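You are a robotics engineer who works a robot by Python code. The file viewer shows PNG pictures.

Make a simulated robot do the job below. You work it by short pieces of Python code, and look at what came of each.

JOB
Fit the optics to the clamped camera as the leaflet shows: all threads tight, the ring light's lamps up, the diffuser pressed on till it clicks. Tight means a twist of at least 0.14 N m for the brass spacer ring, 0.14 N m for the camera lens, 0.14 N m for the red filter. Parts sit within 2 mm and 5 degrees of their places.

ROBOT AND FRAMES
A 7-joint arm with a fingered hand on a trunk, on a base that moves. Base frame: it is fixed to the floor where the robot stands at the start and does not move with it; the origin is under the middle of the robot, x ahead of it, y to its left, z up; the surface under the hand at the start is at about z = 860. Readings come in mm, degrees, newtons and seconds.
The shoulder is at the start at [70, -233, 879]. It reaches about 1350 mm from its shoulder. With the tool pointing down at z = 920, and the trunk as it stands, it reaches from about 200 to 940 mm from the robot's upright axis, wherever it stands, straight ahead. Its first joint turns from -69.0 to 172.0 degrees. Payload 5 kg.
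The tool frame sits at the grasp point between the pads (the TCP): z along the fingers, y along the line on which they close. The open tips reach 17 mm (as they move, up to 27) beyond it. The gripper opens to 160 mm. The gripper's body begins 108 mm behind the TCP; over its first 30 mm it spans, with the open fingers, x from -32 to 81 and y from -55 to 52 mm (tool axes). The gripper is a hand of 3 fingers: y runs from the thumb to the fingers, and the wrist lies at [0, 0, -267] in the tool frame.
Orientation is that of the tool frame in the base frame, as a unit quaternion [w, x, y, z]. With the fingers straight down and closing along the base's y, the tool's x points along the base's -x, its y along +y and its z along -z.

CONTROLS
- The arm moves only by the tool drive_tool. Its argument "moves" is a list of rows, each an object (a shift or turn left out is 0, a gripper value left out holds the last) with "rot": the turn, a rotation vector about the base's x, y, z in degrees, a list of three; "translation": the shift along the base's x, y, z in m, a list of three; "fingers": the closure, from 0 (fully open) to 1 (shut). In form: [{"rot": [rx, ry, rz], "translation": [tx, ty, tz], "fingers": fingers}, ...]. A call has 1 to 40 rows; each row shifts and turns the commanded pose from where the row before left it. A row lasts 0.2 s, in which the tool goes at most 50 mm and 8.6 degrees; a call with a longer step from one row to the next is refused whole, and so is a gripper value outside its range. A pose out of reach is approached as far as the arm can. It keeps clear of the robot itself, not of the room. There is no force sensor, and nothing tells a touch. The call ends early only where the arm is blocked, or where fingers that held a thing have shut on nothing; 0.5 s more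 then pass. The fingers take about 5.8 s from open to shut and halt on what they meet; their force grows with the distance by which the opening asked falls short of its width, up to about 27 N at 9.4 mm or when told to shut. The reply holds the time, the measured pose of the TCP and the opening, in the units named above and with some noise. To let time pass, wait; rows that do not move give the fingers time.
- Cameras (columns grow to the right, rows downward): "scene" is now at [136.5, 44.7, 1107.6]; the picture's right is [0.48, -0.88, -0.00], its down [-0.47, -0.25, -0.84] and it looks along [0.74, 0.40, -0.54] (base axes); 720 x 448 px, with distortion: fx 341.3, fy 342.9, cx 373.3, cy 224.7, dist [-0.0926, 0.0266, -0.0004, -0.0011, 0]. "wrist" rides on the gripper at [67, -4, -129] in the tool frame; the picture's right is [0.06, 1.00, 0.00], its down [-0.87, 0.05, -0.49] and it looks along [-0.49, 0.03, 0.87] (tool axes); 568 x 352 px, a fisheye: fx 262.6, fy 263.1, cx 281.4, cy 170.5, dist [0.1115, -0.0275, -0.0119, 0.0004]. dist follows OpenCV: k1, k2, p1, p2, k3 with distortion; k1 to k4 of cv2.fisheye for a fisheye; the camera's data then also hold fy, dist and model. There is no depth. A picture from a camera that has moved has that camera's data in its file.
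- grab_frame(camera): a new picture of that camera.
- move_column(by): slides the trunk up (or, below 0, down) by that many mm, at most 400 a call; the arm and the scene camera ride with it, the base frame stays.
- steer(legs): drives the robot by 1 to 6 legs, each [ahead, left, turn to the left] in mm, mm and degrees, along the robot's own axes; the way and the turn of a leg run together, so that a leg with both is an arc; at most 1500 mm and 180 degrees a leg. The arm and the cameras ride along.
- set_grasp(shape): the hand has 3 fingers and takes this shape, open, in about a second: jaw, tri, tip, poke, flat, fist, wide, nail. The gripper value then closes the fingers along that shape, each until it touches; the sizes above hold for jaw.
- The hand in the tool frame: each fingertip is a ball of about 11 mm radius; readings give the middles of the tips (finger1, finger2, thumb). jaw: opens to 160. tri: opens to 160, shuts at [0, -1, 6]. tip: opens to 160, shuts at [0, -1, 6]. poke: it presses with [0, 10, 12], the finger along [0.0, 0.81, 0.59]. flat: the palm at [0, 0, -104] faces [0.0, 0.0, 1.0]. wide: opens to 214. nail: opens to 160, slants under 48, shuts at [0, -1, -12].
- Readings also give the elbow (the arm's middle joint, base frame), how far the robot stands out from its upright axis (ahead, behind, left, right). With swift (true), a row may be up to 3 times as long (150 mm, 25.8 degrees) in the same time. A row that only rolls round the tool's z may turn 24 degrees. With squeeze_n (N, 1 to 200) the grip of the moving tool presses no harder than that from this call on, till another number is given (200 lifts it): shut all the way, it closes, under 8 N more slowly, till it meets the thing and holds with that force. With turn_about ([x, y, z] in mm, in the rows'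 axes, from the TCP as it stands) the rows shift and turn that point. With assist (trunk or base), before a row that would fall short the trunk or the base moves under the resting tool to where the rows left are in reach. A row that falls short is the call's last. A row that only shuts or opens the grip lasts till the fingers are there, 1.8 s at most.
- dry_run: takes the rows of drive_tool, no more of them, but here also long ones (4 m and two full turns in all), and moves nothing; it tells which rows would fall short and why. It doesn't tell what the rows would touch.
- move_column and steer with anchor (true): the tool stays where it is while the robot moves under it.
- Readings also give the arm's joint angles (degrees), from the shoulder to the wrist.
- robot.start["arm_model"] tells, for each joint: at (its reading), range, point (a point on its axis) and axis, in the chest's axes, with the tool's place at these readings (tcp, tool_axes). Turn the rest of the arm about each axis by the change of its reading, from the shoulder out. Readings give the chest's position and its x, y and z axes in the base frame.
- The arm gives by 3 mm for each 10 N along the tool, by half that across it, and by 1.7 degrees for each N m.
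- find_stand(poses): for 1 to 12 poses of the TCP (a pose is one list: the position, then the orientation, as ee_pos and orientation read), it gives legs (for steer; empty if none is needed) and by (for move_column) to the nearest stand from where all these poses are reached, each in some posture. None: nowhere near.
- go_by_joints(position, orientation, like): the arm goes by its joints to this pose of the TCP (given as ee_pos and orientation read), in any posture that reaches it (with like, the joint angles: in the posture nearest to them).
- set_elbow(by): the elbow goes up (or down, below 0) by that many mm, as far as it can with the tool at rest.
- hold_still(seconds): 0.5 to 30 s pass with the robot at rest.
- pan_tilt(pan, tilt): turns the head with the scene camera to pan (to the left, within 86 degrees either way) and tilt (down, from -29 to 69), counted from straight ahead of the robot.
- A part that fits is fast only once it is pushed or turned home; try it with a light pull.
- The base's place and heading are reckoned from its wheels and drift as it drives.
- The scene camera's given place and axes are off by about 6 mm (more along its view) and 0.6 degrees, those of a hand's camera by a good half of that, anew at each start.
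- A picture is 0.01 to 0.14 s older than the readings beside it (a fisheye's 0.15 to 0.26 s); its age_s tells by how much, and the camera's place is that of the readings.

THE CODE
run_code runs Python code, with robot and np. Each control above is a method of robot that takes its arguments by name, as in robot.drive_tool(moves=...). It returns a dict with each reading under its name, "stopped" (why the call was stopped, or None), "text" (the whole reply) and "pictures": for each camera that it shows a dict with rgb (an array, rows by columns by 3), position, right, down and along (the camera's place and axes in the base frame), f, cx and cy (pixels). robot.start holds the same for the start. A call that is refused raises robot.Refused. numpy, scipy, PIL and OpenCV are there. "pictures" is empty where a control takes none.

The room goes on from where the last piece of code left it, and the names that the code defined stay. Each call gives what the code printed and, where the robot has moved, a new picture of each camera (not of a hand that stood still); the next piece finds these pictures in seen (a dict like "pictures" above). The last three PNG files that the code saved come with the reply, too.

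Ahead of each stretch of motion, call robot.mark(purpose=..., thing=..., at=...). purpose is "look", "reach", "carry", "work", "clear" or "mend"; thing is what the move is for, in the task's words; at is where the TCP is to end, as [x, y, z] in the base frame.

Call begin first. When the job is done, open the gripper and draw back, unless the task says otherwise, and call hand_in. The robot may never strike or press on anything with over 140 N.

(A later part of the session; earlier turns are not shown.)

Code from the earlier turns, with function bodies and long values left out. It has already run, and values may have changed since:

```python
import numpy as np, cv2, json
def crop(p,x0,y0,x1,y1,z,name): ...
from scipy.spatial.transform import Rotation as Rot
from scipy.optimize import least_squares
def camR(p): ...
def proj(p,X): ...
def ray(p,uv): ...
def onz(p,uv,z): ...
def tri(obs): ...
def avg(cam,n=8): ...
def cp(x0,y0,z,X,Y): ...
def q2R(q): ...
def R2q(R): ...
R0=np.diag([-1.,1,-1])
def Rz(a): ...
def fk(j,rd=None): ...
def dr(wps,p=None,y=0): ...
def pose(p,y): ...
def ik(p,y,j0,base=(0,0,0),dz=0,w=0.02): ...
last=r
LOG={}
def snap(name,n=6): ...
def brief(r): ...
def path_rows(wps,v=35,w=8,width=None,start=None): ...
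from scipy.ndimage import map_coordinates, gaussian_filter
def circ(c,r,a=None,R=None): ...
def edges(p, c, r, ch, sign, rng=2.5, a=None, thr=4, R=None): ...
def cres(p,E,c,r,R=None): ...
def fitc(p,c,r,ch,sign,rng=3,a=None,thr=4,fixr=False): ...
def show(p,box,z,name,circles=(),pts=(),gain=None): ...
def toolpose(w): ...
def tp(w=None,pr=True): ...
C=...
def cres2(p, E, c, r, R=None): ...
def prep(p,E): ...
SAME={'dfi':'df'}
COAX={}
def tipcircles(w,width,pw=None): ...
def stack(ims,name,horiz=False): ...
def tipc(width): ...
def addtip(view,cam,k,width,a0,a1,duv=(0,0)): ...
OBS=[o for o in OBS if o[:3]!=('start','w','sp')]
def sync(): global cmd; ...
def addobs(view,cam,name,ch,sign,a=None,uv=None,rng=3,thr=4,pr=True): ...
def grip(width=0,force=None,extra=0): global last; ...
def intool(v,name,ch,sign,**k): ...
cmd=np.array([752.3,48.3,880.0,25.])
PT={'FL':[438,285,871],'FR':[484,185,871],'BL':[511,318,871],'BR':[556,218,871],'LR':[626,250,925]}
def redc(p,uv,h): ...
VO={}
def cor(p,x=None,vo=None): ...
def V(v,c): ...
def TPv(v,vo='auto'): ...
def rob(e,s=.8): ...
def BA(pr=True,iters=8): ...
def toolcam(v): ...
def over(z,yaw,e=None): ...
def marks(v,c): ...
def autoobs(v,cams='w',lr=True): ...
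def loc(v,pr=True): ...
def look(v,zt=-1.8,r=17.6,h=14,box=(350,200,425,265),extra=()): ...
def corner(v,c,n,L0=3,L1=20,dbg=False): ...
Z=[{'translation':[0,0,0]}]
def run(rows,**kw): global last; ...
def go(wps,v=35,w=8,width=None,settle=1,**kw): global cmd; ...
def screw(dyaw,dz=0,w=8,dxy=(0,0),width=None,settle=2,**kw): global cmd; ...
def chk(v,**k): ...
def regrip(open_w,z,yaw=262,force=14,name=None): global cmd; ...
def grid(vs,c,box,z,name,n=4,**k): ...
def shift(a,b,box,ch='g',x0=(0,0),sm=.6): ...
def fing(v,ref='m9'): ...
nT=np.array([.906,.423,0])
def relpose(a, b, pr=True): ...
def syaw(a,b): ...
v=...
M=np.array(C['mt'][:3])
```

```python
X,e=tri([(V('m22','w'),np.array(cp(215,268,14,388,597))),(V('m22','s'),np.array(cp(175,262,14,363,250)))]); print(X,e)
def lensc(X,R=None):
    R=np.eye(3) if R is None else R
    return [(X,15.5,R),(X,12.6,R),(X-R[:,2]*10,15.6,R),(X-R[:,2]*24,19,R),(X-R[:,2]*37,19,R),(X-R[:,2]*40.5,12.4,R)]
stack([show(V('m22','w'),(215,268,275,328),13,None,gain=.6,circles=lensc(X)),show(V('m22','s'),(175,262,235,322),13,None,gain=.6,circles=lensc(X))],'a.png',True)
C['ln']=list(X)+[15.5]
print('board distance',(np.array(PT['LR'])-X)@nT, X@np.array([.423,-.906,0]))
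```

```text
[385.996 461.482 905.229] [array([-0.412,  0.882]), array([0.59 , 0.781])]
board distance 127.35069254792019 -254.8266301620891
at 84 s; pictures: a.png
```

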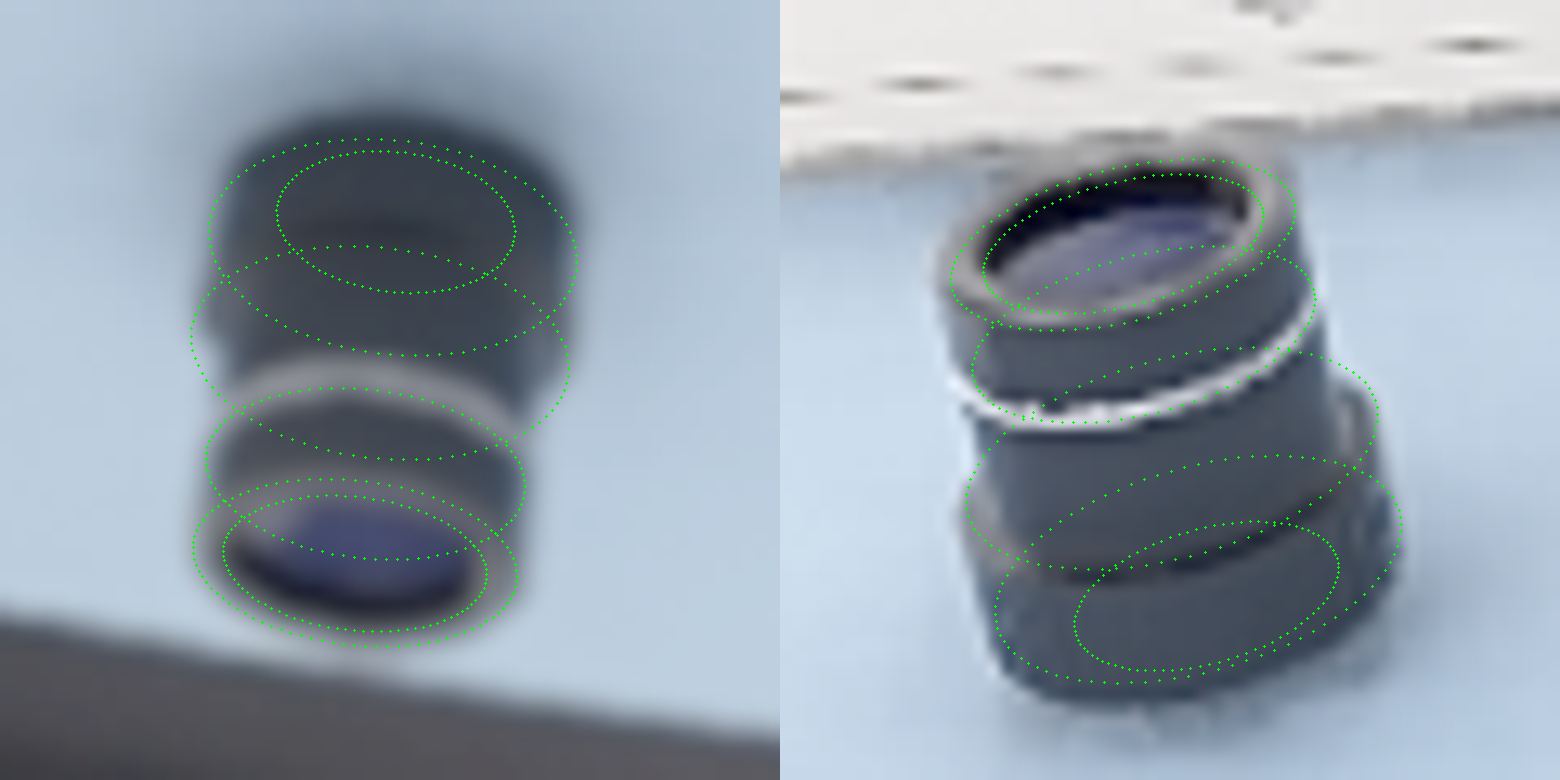

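```python
def dry(wps):
    rows=[];p=cmd.copy()
    for w_ in wps:
        d=np.array(w_)-p; p=np.array(w_,float); rows.append({'translation':list(d[:3]/1000),'rot':[0,0,float(d[3])]})
    t=robot.dry_run(moves=rows)['text']; print(t.split('\n')[0]); return t.startswith('every')
robot.mark(purpose='clear',thing='brass spacer ring',at=[498,253,985])
grip(44,extra=1); tp(); snap('m25'); loc('m25'); relpose('m24','m25'); syaw('m24','m25')
cmd[:3]+=[.6,-.9,0]
wps=[(497,254,985,120),(440,365,990,155),(386,462,950,190),(386,463,935,192)]
if dry(wps+[(386,463,880,192)]):
    robot.mark(purpose='reach',thing='camera lens',at=[386,463,880])
    go(wps,v=28,width=58,settle=2); tp(); snap('l1'); loc('l1')
    stack([show(V('l1','w'),(225,100,340,205),7,None,gain=.6,circles=lensc(X)),show(V('l1','s'),(160,235,250,325),8,None,gain=.6)],'a.png',True)
```

```text
t 85.3 stopped None ee [499.6, 251.5, 951.2] yaw,ry,rx [116.402   0.06   -0.097] w 45.2 tips [[14.9, 33.0, 5.2], [-15.4, 32.3, 5.5], [0.2, -34.1, 5.1]] j [146.8, 10.0, -105.3, 105.0, -69.3, 52.6, -19.1] chest [-50.4, 126.2, 877.8]
tool [498.57 252.15 952.4 ] yaw,ry,rx [116.429   0.19   -0.209] | minus cmd [ 0.91 -0.81  1.  ] 0.429
m25 cmd [497.657 252.957 951.4   116.   ] ee [499.6, 251.5, 951.2] cam in tool [  65.867   -3.767 -130.237]
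m25 ['wFR', 'wBR', 'wLR']
LOC m25 [498.69 252.64 952.3 ] [116.44   0.19  -0.19] minus cmd [ 1.03 -0.31  0.9 ] 0.44 vo [ 0.12  0.46 -0.12  0.02 -0.    0.01]
m24 -> m25 20537 dp [-0.52  1.54  1.17] drot [ 0.023 -0.034 -0.109] res 0.078
scene shift near/far [0.46 0.04] [ 0.48 -0.03] given rot [-0.025 -0.013  0.014]
every row is in reach
t 89.1 stopped None ee [387.5, 462.3, 934.6] yaw,ry,rx [-167.712   -0.012   -0.114] w 58.6 tips [[15.9, 39.9, 5.4], [-15.1, 38.5, 5.8], [0.0, -40.9, 5.7]] j [153.1, -8.4, -102.3, 97.7, -50.8, 57.5, -71.5] chest [-51.8, 126.3, 878.0]
tool [386.42 462.93 933.75] yaw,ry,rx [192.365  -0.093  -0.184] | minus cmd [ 0.42 -0.07 -1.25] 0.365
l1 cmd [386. 463. 935. 192.] ee [387.5, 462.3, 934.6] cam in tool [  65.93    -5.131 -128.225]
l1 ['wFL', 'wBL']
LOC l1 [385.8  462.3  934.38] [192.34  -0.08  -0.22] minus cmd [-0.2  -0.7  -0.62] 0.34 vo [-0.57 -0.57  0.59 -0.04  0.02 -0.02]
at 89 s; pictures: scene, wrist, a.png
```

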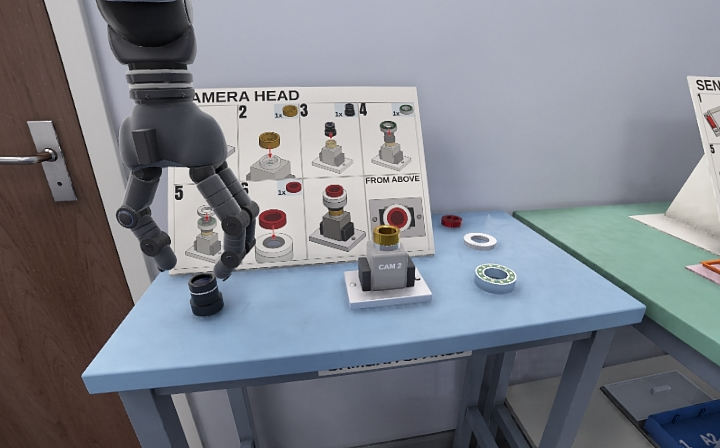

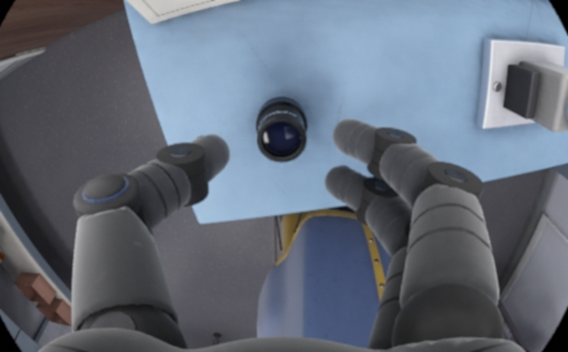

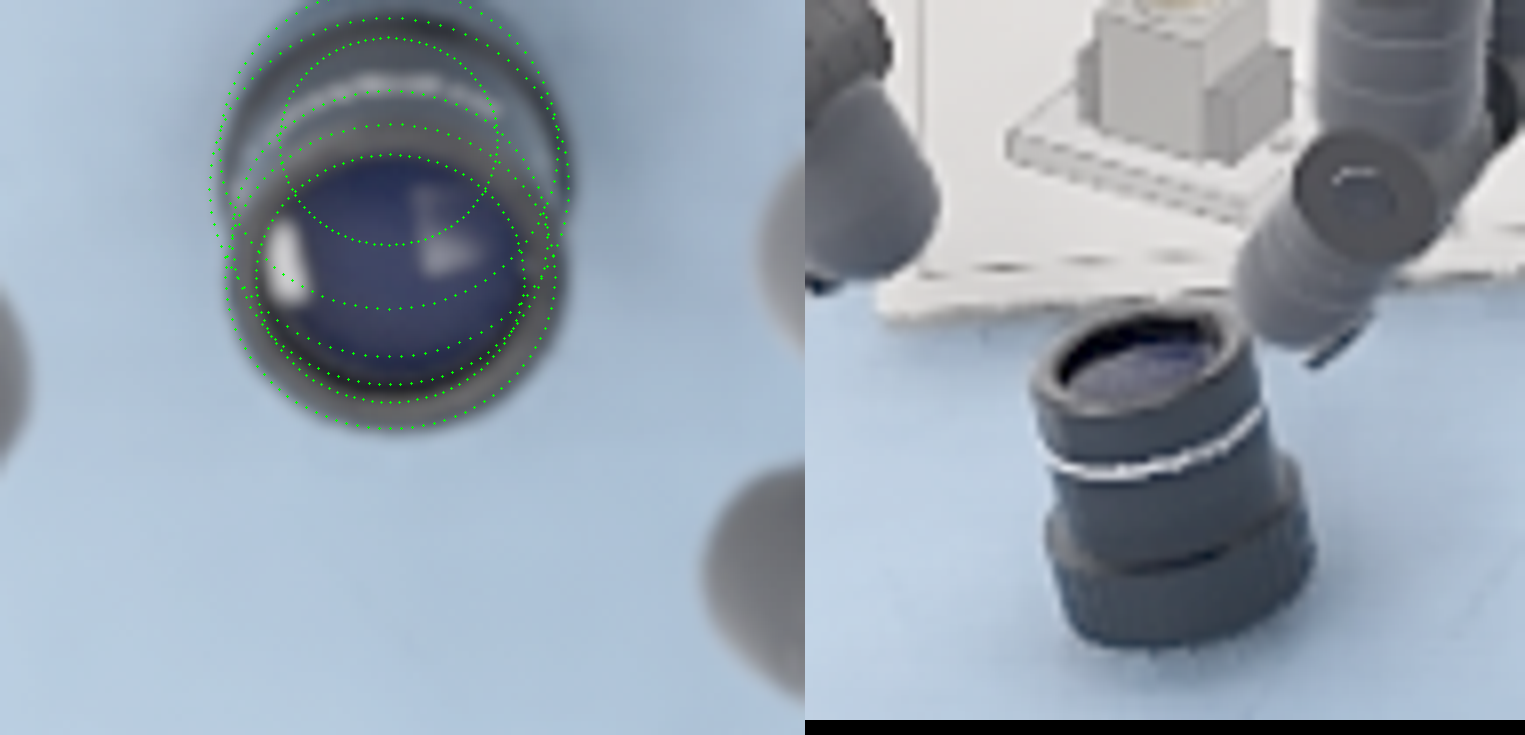

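```python
o=addobs('l1','w','ln','b',1,a=192+np.arange(-95,96,4),rng=3)
C['lni']=C['ln'][:3]+[12.6]; SAME['lni']='ln'
o2=addobs('l1','w','lni','r',1,a=192+np.r_[np.arange(-60,225,5)],rng=2,thr=3)
o3=addobs('l1','s','lni','g',1,a=np.arange(-50,140,5),rng=2)
o4=addobs('m22','w','ln','b',1,a=126+np.arange(-100,80,5),rng=2)
def refit(names,views=None):
    ob=[o for o in OBS if o[2] in names and (views is None or o[0] in views)]
    def f(x): return np.concatenate([cres2(V(v,c),prep(V(v,c),E),x[:3],x[3+names.index(n)]) for v,c,n,E in ob])
    r=least_squares(f,C[names[0]][:3]+[C[n][3] for n in names],loss='soft_l1',f_scale=.3)
    for i,n in enumerate(names): C[n]=list(r.x[:3])+[r.x[3+i]]
    print(names,r.x,np.std(r.fun)); return r.x[:3]
X=refit(['ln','lni'])
ecc=np.array([.3,1.5,0]); cmd[:3]=TPv('l1')[0]
g=np.r_[(X-Rz(192)@ecc)[:2],880.2,192]; print(g)
go([g+[0,0,25,0],g],v=15,width=52,settle=2); tp(); snap('l2'); loc('l2')
def lensc(X,R=None):
    R=np.eye(3) if R is None else R
    return [(X,15.8,R),(X,12.6,R),(X-R[:,2]*10.5,15.8,R),(X-R[:,2]*26,18.7,R),(X-R[:,2]*41,18.7,R)]
stack([show(V('l2','w'),(225,105,340,220),7,None,gain=.6,circles=lensc(X)),show(V('l2','s'),(160,245,250,335),8,None,gain=.6,circles=lensc(X))],'a.png',True)
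t,R=TPv('l2'); o=fitc(toolcam('l2'),[0,1.5,X[2]-t[2]],C['ln'][3],'b',1,a=np.arange(-75,50,4)); print(o[0],o[1],o[3])
```

```text
l1 w ln [387.137 461.574 905.229] 16.14 48 0.01
l1 w lni [387.272 461.848 905.229] 12.6 57 0.11
l1 s lni [389.168 465.385 905.229] 12.49 38 0.2
m22 w ln [386.175 459.846 905.229] 15.82 36 0.13
['ln', 'lni'] [386.697 461.08  906.103  16.118  12.593] 0.6988964956631004
[386.679 462.61  880.2   192.   ]
t 90.8 stopped None ee [388.7, 463.4, 881.9] yaw,ry,rx [-167.712   -0.012   -0.114] w 51.3 tips [[14.6, 37.8, 6.3], [-14.8, 36.6, 6.6], [0.3, -37.0, 5.2]] j [149.5, -9.2, -102.3, 100.8, -49.8, 52.1, -68.9] chest [-51.7, 126.2, 878.0]
tool [387.8  464.07 882.07] yaw,ry,rx [192.228  -0.059  -0.1  ] | minus cmd [1.12 1.46 1.87] 0.228
l2 cmd [386.679 462.61  880.2   192.   ] ee [388.7, 463.4, 881.9] cam in tool [  66.159   -4.772 -129.224]
l2 ['wFL', 'wBL']
LOC l2 [388.04 463.96 881.59] [192.24  -0.06  -0.09] minus cmd [1.36 1.35 1.39] 0.24 vo [ 0.23 -0.13 -0.47  0.01 -0.    0.01]
[ 1.906  2.059 24.515] 16.276024987845815 0.020869717091513973
at 91 s; pictures: scene, wrist, a.png
```

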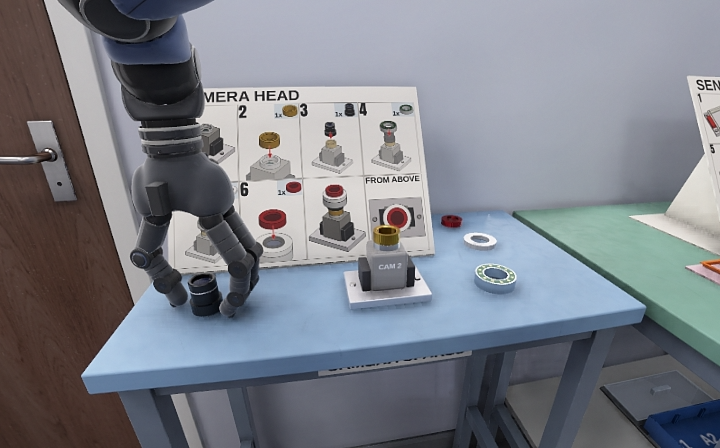

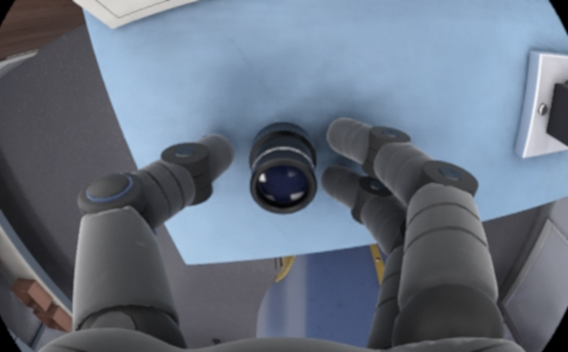

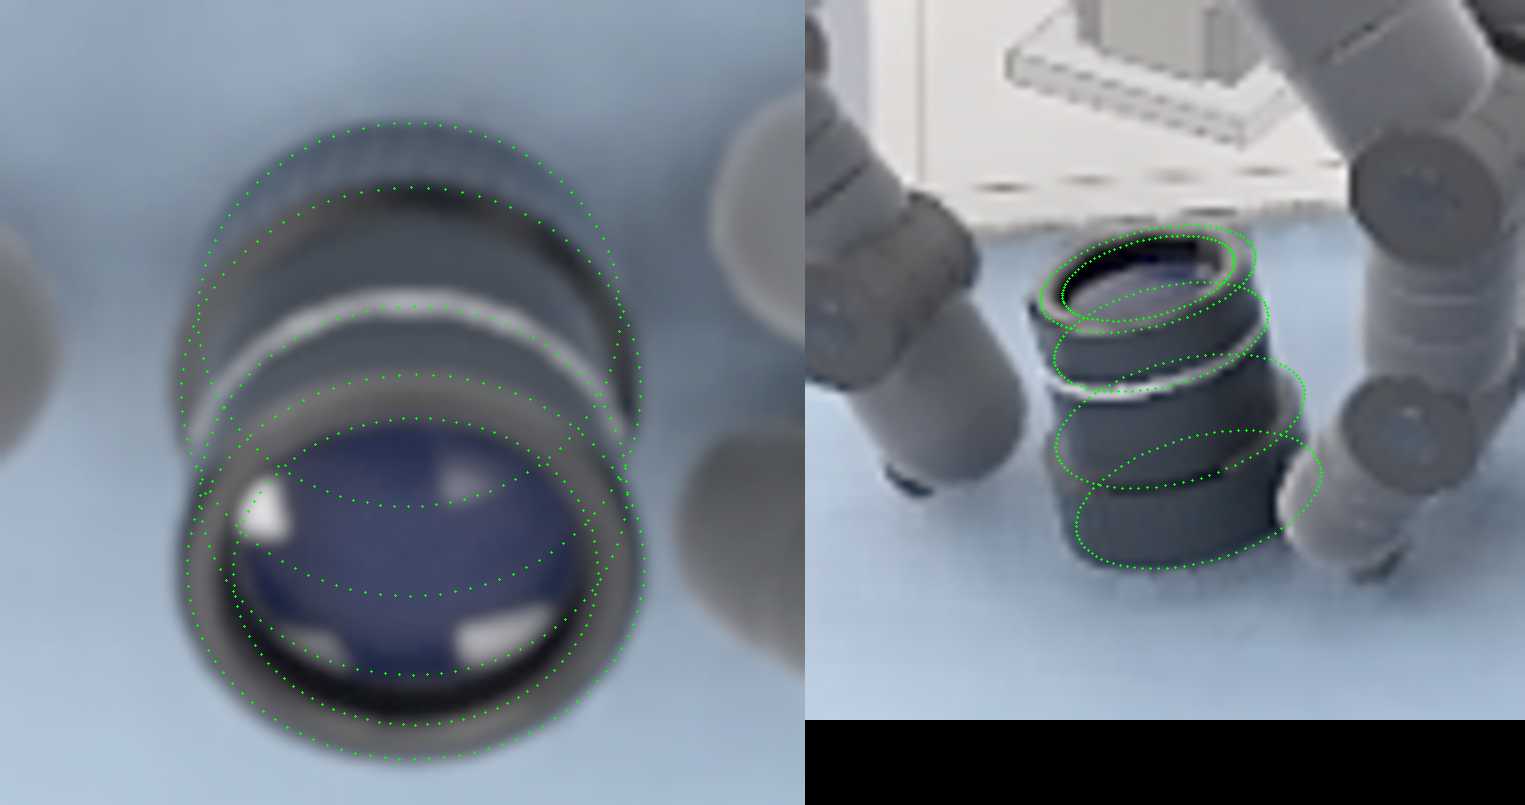

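```python
cmd[:3]=TPv('l2')[0]
d=Rz(192)@np.array([1.5,.5,-1.7]); cmd[:3]+=d
run([{'translation':list(d/1000)},{'fingers':1.0}]+Z,squeeze_n=16); tp(); snap('l3'); loc('l3')
def lensfit(v,z=26):
    q=toolcam(v); o=fitc(q,[.5,1.5,z],16.1,'b',1,a=np.arange(-75,30,4)); o1=fitc(q,o[0],12.6,'r',1,a=np.r_[np.arange(-60,225,5)],rng=2,thr=2.5)
    o2=fitc(q,[.5,1.5,z-41],19,'b',1,a=np.arange(145,225,3),thr=2,fixr=True,rng=2.5)
    print(v,'top',o[0],round(o[1],2),'inner',o1[0],round(o1[1],2),'low',o2[0])
    return show(q,(225,105,340,225),6,None,pts=[o[2],o1[2],o2[2]],gain=.6)
stack([lensfit('l2',24.5),lensfit('l3')],'a.png',True);
```

```text
t 92.5 stopped None ee [386.8, 463.1, 878.8] yaw,ry,rx [-167.712   -0.012   -0.114] w 30.3 tips [[15.3, 23.7, 5.8], [-14.9, 24.3, 6.0], [-0.2, -27.2, 4.1]] j [149.3, -9.1, -102.1, 101.2, -49.8, 51.7, -68.6] chest [-51.7, 126.3, 878.0]
tool [385.26 462.62 879.71] yaw,ry,rx [192.317  -0.028  -0.124] | minus cmd [-1.42 -0.53 -0.18] 0.317
l3 cmd [386.677 463.155 879.888 192.   ] ee [386.8, 463.1, 878.8] cam in tool [  65.36    -3.921 -129.922]
l3 ['wFL', 'wBL']
LOC l3 [385.57 462.64 878.97] [192.33  -0.03  -0.1 ] minus cmd [-1.11 -0.51 -0.92] 0.33 vo [ 0.3  -0.01 -0.72  0.02 -0.01  0.01]
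l2 top [ 1.899  2.066 24.5  ] 16.29 inner [ 1.872  2.095 24.5  ] 12.54 low [  1.839   1.989 -16.5  ]
l3 top [ 0.756  1.458 26.   ] 16.36 inner [ 0.615  1.58  26.   ] 12.68 low [  0.056   1.237 -15.   ]
at 93 s; pictures: scene, wrist, a.png
```

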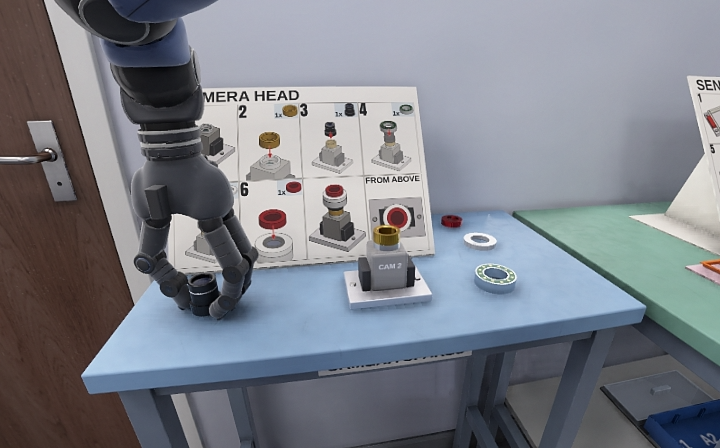

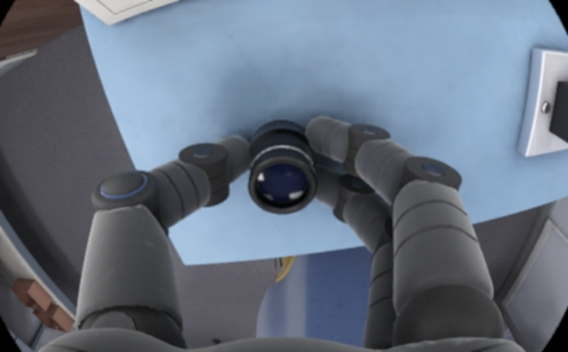

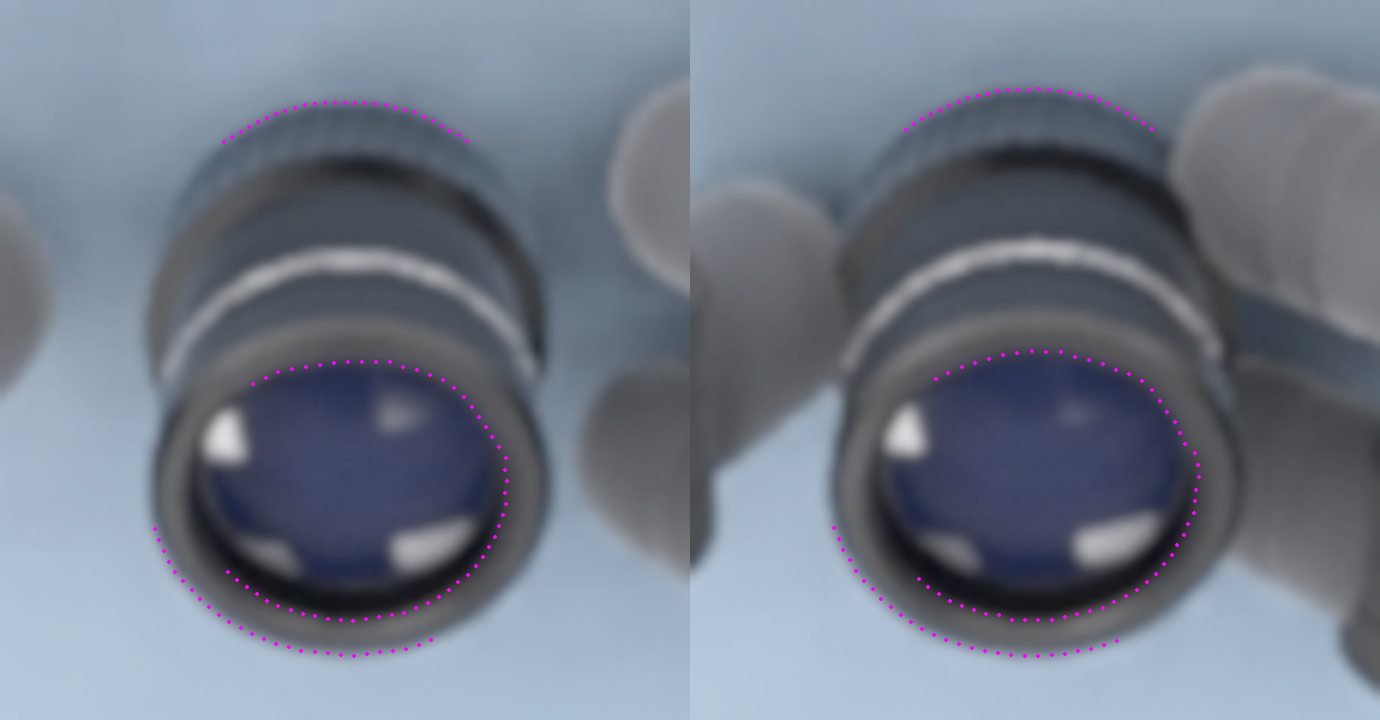

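```python
cmd[:3]+=[-.6,-.3,-.4]; ecc=np.array([.1,1.4,0])
wps=[(388,461,925,196),(440,360,992,228),over(990,258),over(975,262)]
if dry(wps):
    robot.mark(purpose='carry',thing='camera lens',at=[495,254,967])
    go(wps,v=24,settle=2); tp(); snap('l4'); t,R=loc('l4')
    stack([lensfit('l4',26.5),show(V('l4','s'),(350,180,425,260),9,None,gain=.7)],'a.png',True)
    print('spigot - socket',t+R@R0@np.r_[ecc[:2],-17.8]-C['spt'][:3])
```

```text
every row is in reach
t 96.9 stopped None ee [495.3, 251.8, 976.5] yaw,ry,rx [-98.027  -0.15   -0.173] w 30.2 tips [[15.3, 23.7, 5.8], [-14.9, 24.3, 6.0], [-0.2, -27.2, 4.1]] j [160.8, 5.9, -121.6, 106.0, -44.5, 61.2, -156.1] chest [-50.9, 126.5, 878.4]
tool [494.52 251.66 977.59] yaw,ry,rx [261.981  -0.357  -0.014] | minus cmd [ 0.01 -1.86  2.59] -0.019
l4 cmd [494.51  253.522 975.    262.   ] ee [495.3, 251.8, 976.5] cam in tool [  66.335   -5.172 -130.291]
l4 ['wFL', 'wBL', 'wLR']
LOC l4 [494.88 252.12 976.66] [261.95  -0.37   0.01] minus cmd [ 0.37 -1.4   1.66] -0.05 vo [ 0.35  0.39 -0.9   0.03 -0.02 -0.03]
l4 top [ 0.214  1.798 26.5  ] 16.43 inner [ 0.202  1.674 26.5  ] 12.63 low [ -6.107   0.426 -14.5  ]
spigot - socket [ 0.525 -1.362  8.737]
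at 97 s; pictures: scene, wrist, a.png
```

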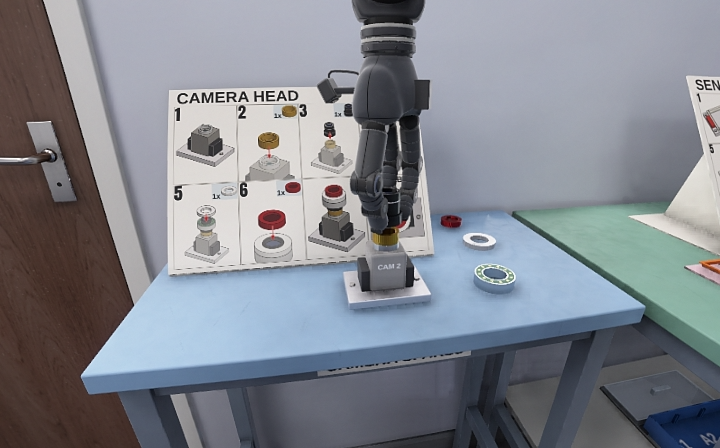

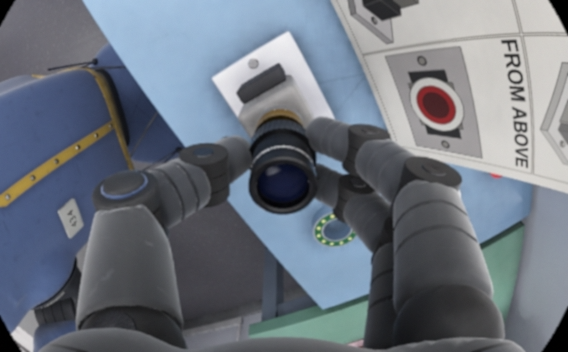

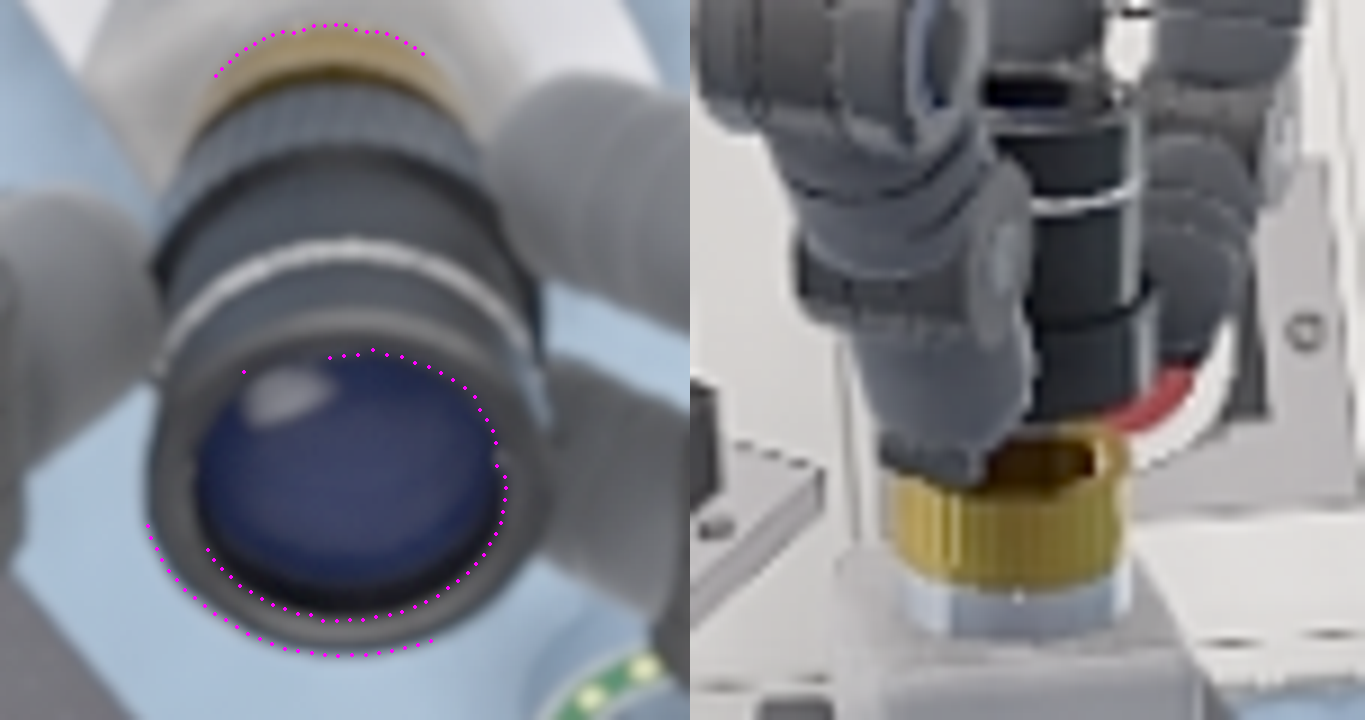

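```python
cmd[:3]=TPv('l4')[0]; ecc=np.array([0,1.4,0])
go([over(972,262),over(969,262)],v=4,settle=2); snap('l5'); t,R=loc('l5')
off=t+R@R0@np.r_[ecc[:2],-17.8]-C['spt'][:3]; print('spigot - socket',off)
if np.linalg.norm(off[:2])<1.3:
    cmd[:3]=t; go([over(968.3,262),over(965.8,262)],v=2,settle=2); snap('l6'); t,R=loc('l6')
    print('spigot - socket',t+R@R0@np.r_[ecc[:2],-17.8]-C['spt'][:3]); v='l6'
else: v='l5'
stack([lensfit(v,26.5),show(V(v,'s'),(350,180,425,260),9,None,gain=.7)],'a.png',True);
```

```text
t 98.2 stopped None ee [495.6, 252.6, 966.8] yaw,ry,rx [-98.027  -0.15   -0.173] w 30.2 tips [[15.3, 23.7, 5.8], [-14.9, 24.3, 6.0], [-0.2, -27.2, 4.1]] j [160.2, 6.0, -121.3, 106.7, -44.3, 60.2, -155.5] chest [-50.8, 126.4, 878.4]
l5 cmd [494.496 253.423 969.    262.   ] ee [495.6, 252.6, 966.8] cam in tool [  67.199   -5.497 -129.794]
l5 ['wFL', 'wBL', 'wLR']
LOC l5 [494.43 253.4  967.54] [261.92  -0.29  -0.08] minus cmd [-0.06 -0.03 -1.46] -0.08 vo [ 0.03  0.19  0.06  0.01 -0.01 -0.03]
spigot - socket [ 0.07  -0.02  -0.383]
t 99.5 stopped None ee [495.3, 253.0, 966.4] yaw,ry,rx [-98.189  -0.15   -0.173] w 30.0 tips [[15.3, 23.7, 5.8], [-14.9, 24.3, 6.0], [-0.5, -26.1, 4.1]] j [160.2, 5.9, -121.3, 106.7, -44.3, 60.1, -155.3] chest [-50.8, 126.1, 878.5]
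l6 cmd [494.496 253.423 965.8   262.   ] ee [495.3, 253.0, 966.4] cam in tool [  67.154   -5.885 -129.795]
l6 ['wFL', 'wBL', 'wLR']
LOC l6 [494.11 253.76 967.37] [261.88  -0.41  -0.11] minus cmd [-0.39  0.34  1.57] -0.12 vo [-0.01  0.2   0.27  0.01 -0.01 -0.03]
spigot - socket [-0.219  0.338 -0.552]
l6 top [ 0.857  1.872 26.5  ] 16.17 inner [ 0.425  1.832 26.5  ] 12.71 low [  0.25    1.898 -14.5  ]
at 100 s; pictures: scene, wrist, a.png
```

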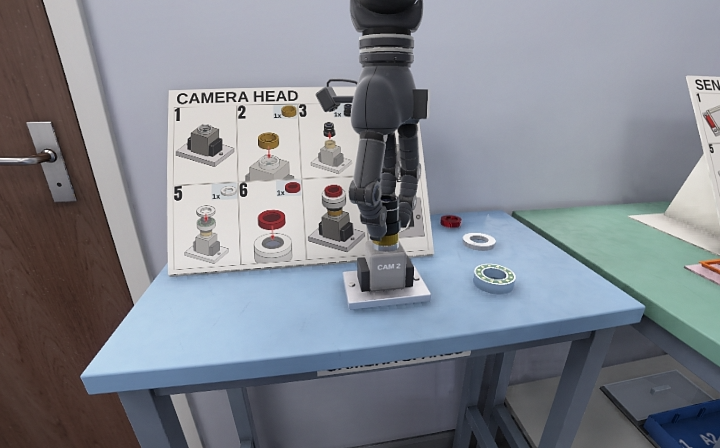

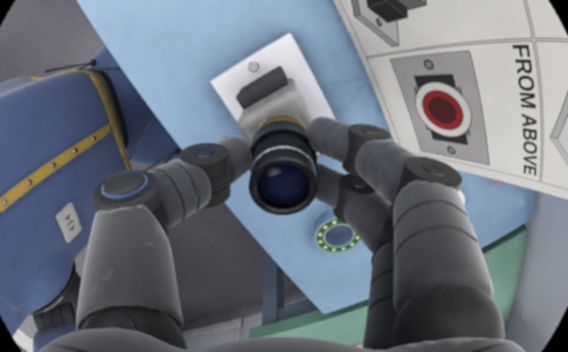

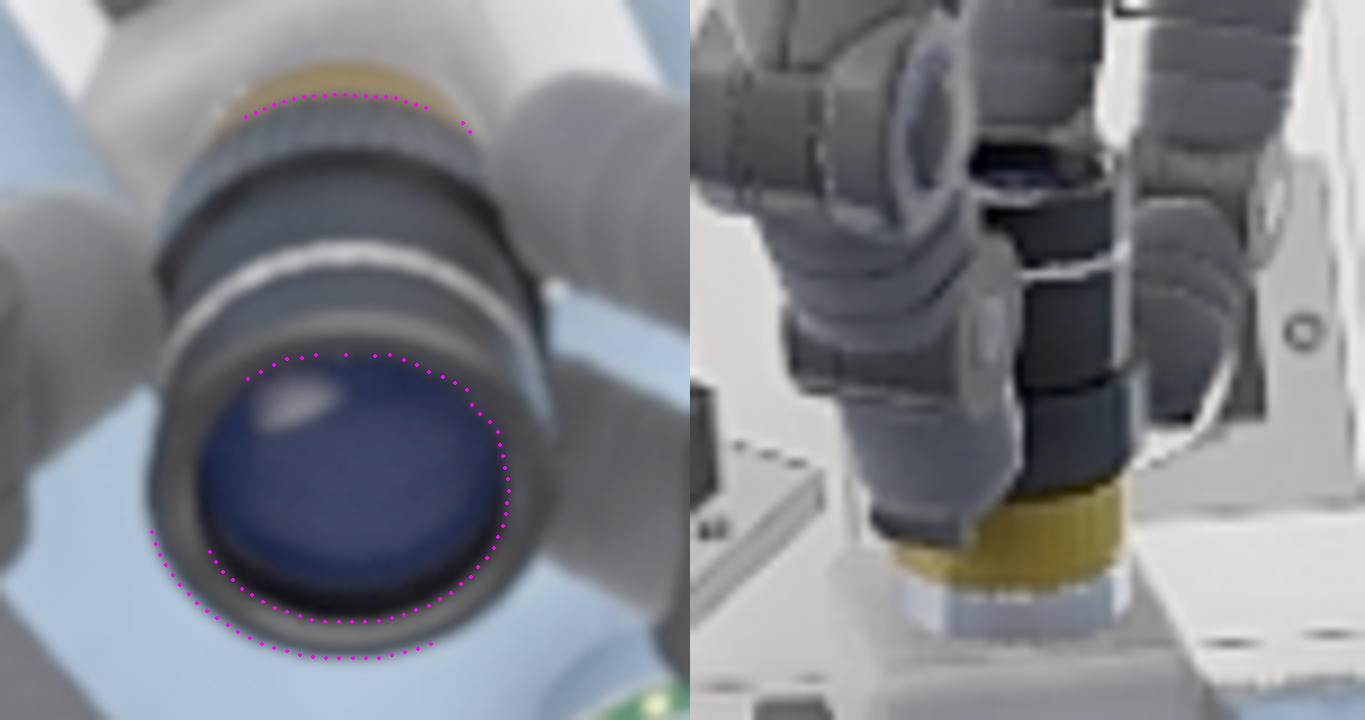

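```python
robot.mark(purpose='work',thing='camera lens: screw it in',at=[495,253,965])
ecc=np.array([.2,1.5,0])
screw(-328,-.8); tp(); snap('l7'); t,R=loc('l7')
stack([lensfit('l7',26.5),show(V('l7','s'),(350,180,425,260),9,None,gain=.7)],'a.png',True);
```

```text
t 108.5 stopped None ee [495.2, 252.5, 966.8] yaw,ry,rx [-66.331  -0.255  -0.029] w 29.7 tips [[15.1, 22.8, 6.1], [-14.9, 24.3, 6.0], [0.1, -27.4, 5.0]] j [146.4, 10.2, -102.9, 104.2, -72.7, 52.6, 162.2] chest [-51.6, 125.4, 877.5]
tool [493.42 253.19 967.01] yaw,ry,rx [-66.347  -0.344   0.068] | minus cmd [-1.08  0.6   2.01] -0.347
l7 cmd [494.502 252.588 965.    -66.   ] ee [495.2, 252.5, 966.8] cam in tool [  68.224   -5.609 -129.277]
l7 ['wFL', 'wBL']
LOC l7 [493.77 253.01 967.04] [-66.33  -0.36   0.06] minus cmd [-0.73  0.42  2.04] -0.33 vo [ 0.32 -0.17  0.01 -0.01 -0.01  0.01]
l7 top [ 1.014  1.65  26.5  ] 16.32 inner [ 0.793  1.756 26.5  ] 12.66 low [  0.518   1.549 -14.5  ]
at 109 s; pictures: scene, wrist, a.png
```

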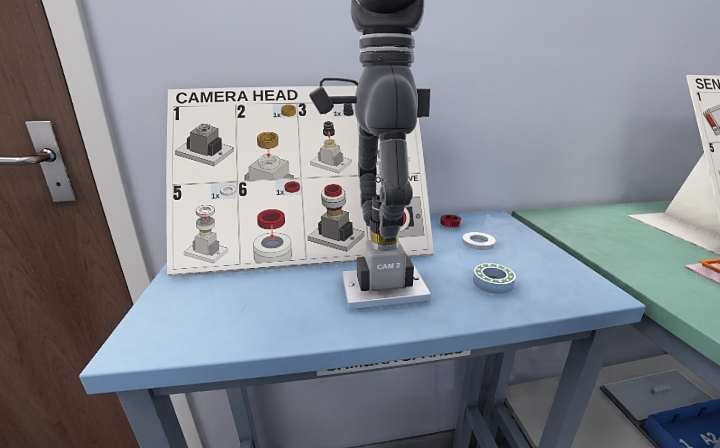

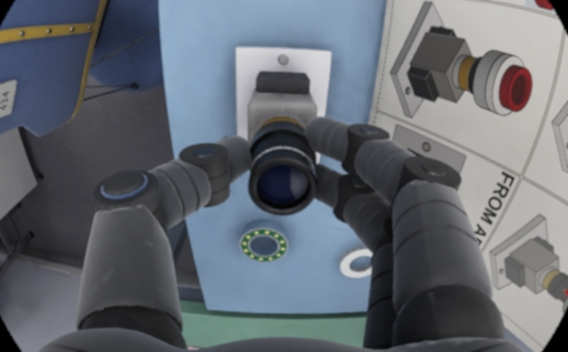

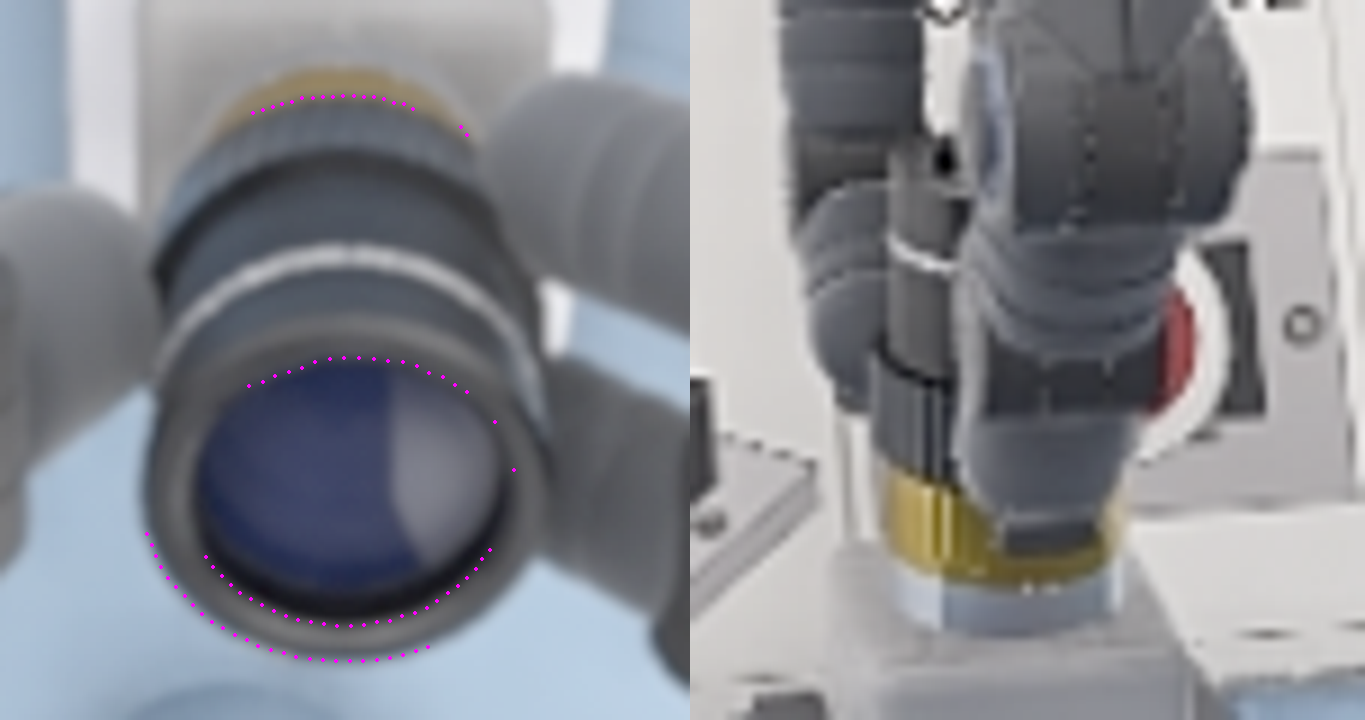

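```python
regrip(47,966.3,force=16,name='l8'); snap('l9'); loc('l9')
def sunk(a,b,box,ch='g'):
    r=shift(LOG[a]['s'],LOG[b]['s'],(372,256,410,285))[0]; s_=shift(LOG[a]['s'],LOG[b]['s'],box,ch,x0=r); print(a,b,'sunk mm',((s_[0]-r)*1.32).round(2),s_[1])
sunk('l6','l9',(388,204,396,214)); sunk('l6','l8',(388,204,396,214))
grid(['l6','l8','l9'],'s',(362,188,410,256),11,'a.png',3,gain=.7)
```

```text
t 113.1 stopped None ee [492.8, 254.8, 967.7] yaw,ry,rx [-97.866   0.226   0.259] w 47.5 tips [[15.3, 34.0, 6.0], [-14.4, 33.8, 5.9], [0.1, -35.0, 3.9]] j [169.3, 0.1, -135.3, 108.0, -16.8, 63.5, -142.9] chest [-51.1, 125.9, 877.9]
l8 cmd [494.425 253.635 966.3   262.   ] ee [492.8, 254.8, 967.7] cam in tool [  67.704   -3.814 -130.018]
l8 ['wFL', 'wBL', 'wLR']
LOC l8 [493.86 254.14 968.22] [261.91   0.15   0.18] minus cmd [-0.56  0.5   1.92] -0.09 vo [ 0.87 -1.18 -0.59 -0.02 -0.05 -0.09]
t 115.0 stopped None ee [495.4, 253.2, 967.7] yaw,ry,rx [-98.027   0.312   0.184] w 30.5 tips [[15.0, 24.2, 6.6], [-14.9, 25.1, 7.1], [-0.3, -26.9, 3.8]] j [169.3, 0.0, -135.4, 107.9, -16.8, 63.5, -142.8] chest [-51.0, 126.0, 877.9]
l9 cmd [494.425 253.635 966.3   262.   ] ee [495.4, 253.2, 967.7] cam in tool [  68.968   -5.186 -129.305]
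l9 ['wFL', 'wBL', 'wLR']
LOC l9 [493.84 254.55 968.1 ] [261.83   0.15   0.15] minus cmd [-0.59  0.91  1.8 ] -0.17 vo [-0.87 -0.71  0.07 -0.02  0.03 -0.04]
l6 l9 sunk mm [-0.49  1.  ] 0.16
l6 l8 sunk mm [-0.84  0.96] 0.13
at 115 s; pictures: scene, wrist, a.png
```

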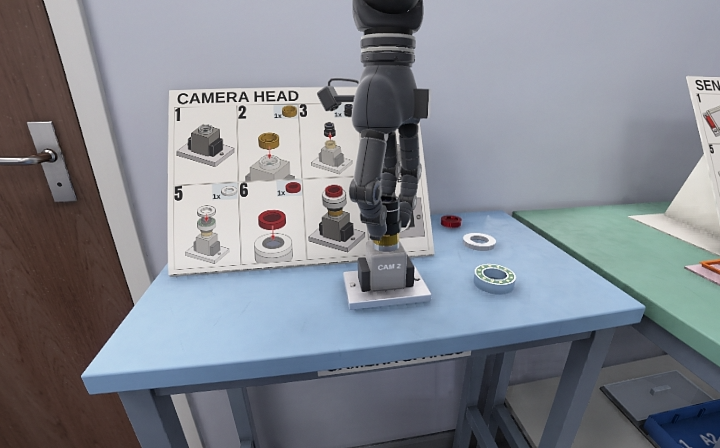

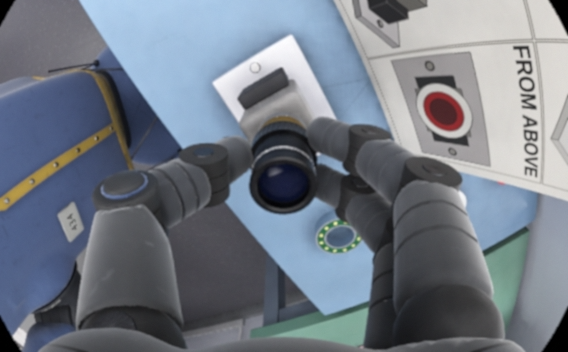

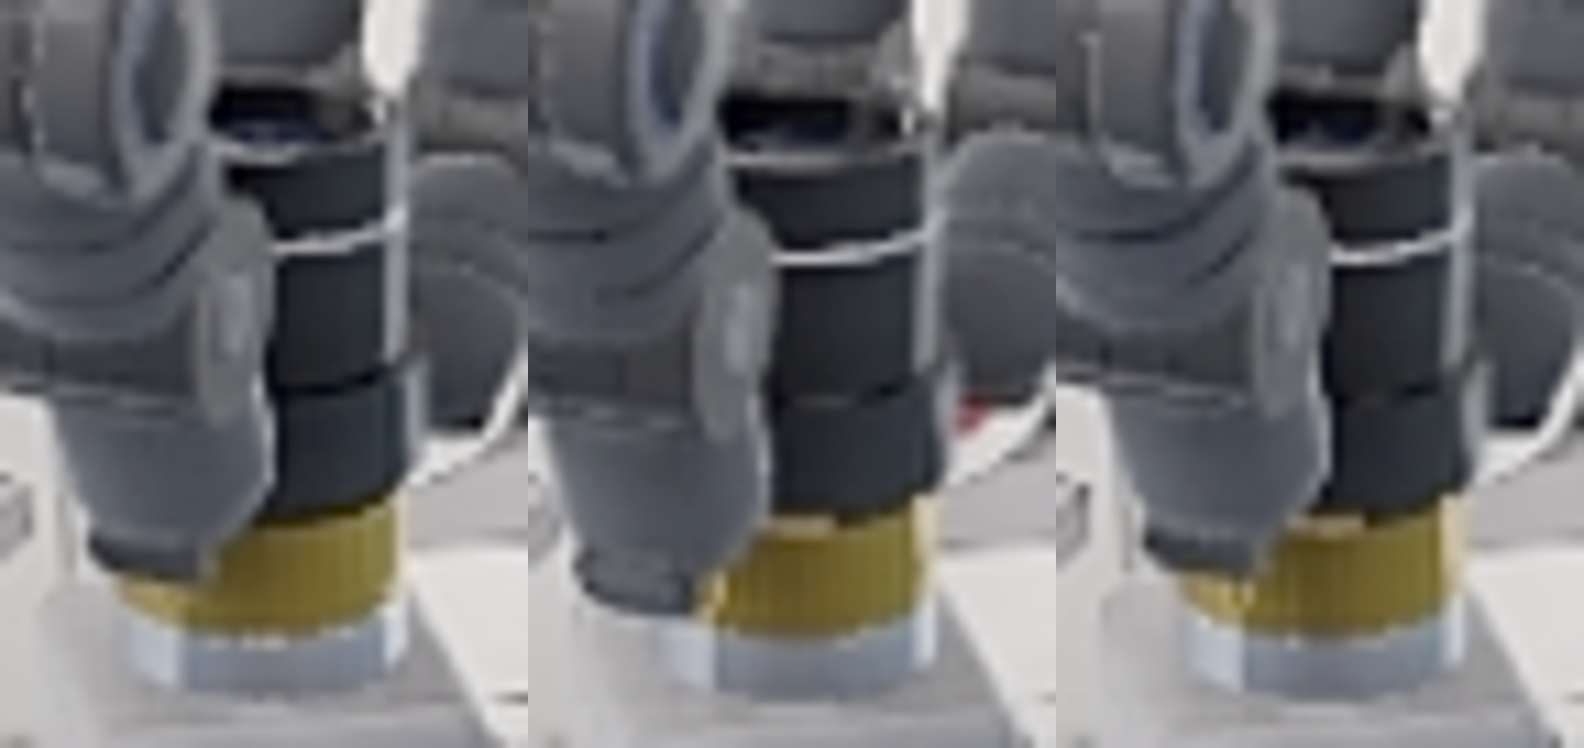

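```python
def skew(): f=last['fingertips']; return f[1][1]-f[0][1]
def stroke(chunks,dz=-.73,lim=3.6):
    tot=sum(chunks)
    for c in chunks:
        screw(-c,dz*c/tot,w=8.3,settle=0); print('   skew',round(skew(),1))
        if skew()>lim: return True
    return False
tight=stroke([164,164])
if not tight:
    cmd[:3]+=[-.4,.4,1.4]
    regrip(47,965.6,force=22,name='l10'); snap('l11'); loc('l11'); sunk('l8','l10',(388,204,396,214)); sunk('l6','l11',(388,204,396,214))
    grid(['l6','l8','l10'],'s',(362,188,410,256),11,'a.png',3,gain=.7)
```

```text
t 119.5 stopped None ee [496.9, 251.6, 966.8] yaw,ry,rx [97.704 -0.086 -0.075] w 30.3 tips [[15.0, 24.2, 6.6], [-15.1, 25.0, 5.5], [0.5, -26.3, 4.1]] j [147.1, 9.9, -104.3, 103.8, -71.5, 53.2, -2.0] chest [-51.0, 125.6, 878.4]
   skew 0.8
t 123.8 stopped None ee [495.4, 253.1, 967.4] yaw,ry,rx [-65.918   0.096   0.062] w 30.0 tips [[14.7, 23.3, 5.9], [-15.1, 25.0, 5.5], [0.7, -27.4, 4.3]] j [146.5, 10.2, -103.4, 104.1, -72.1, 53.0, 161.9] chest [-51.4, 125.6, 878.5]
   skew 1.7
t 128.6 stopped None ee [494.8, 254.9, 965.9] yaw,ry,rx [-97.704   0.312   0.183] w 47.1 tips [[14.6, 33.9, 6.1], [-15.2, 34.4, 6.8], [0.7, -34.8, 3.8]] j [169.0, 0.3, -134.9, 107.8, -17.7, 63.4, -143.5] chest [-51.9, 127.1, 876.8]
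l10 cmd [494.425 253.635 965.6   262.   ] ee [494.8, 254.9, 965.9] cam in tool [  67.661   -4.217 -129.813]
l10 ['wFL', 'wBL', 'wLR']
LOC l10 [494.05 255.45 967.04] [262.11   0.18   0.18] minus cmd [-0.38  1.81  1.44] 0.11 vo [-0.71 -0.13  0.33 -0.01  0.03  0.01]
t 130.1 stopped None ee [494.2, 254.4, 966.5] yaw,ry,rx [-97.704   0.312   0.183] w 29.1 tips [[15.3, 23.2, 5.7], [-14.9, 25.7, 5.8], [-0.3, -25.8, 4.9]] j [169.0, 0.3, -134.9, 107.9, -17.7, 63.3, -143.5] chest [-52.0, 127.2, 876.8]
l11 cmd [494.425 253.635 965.6   262.   ] ee [494.2, 254.4, 966.5] cam in tool [  66.926   -4.417 -129.313]
l11 ['wFL', 'wBL', 'wLR']
LOC l11 [494.13 255.2  966.61] [262.16   0.15   0.27] minus cmd [-0.3   1.56  1.01] 0.16 vo [ 0.14  0.61 -0.09  0.03 -0.01 -0.04]
l8 l10 sunk mm [-0.86  0.77] 0.14
l6 l11 sunk mm [-0.78  1.72] 0.14
at 130 s; pictures: scene, wrist, a.png
```

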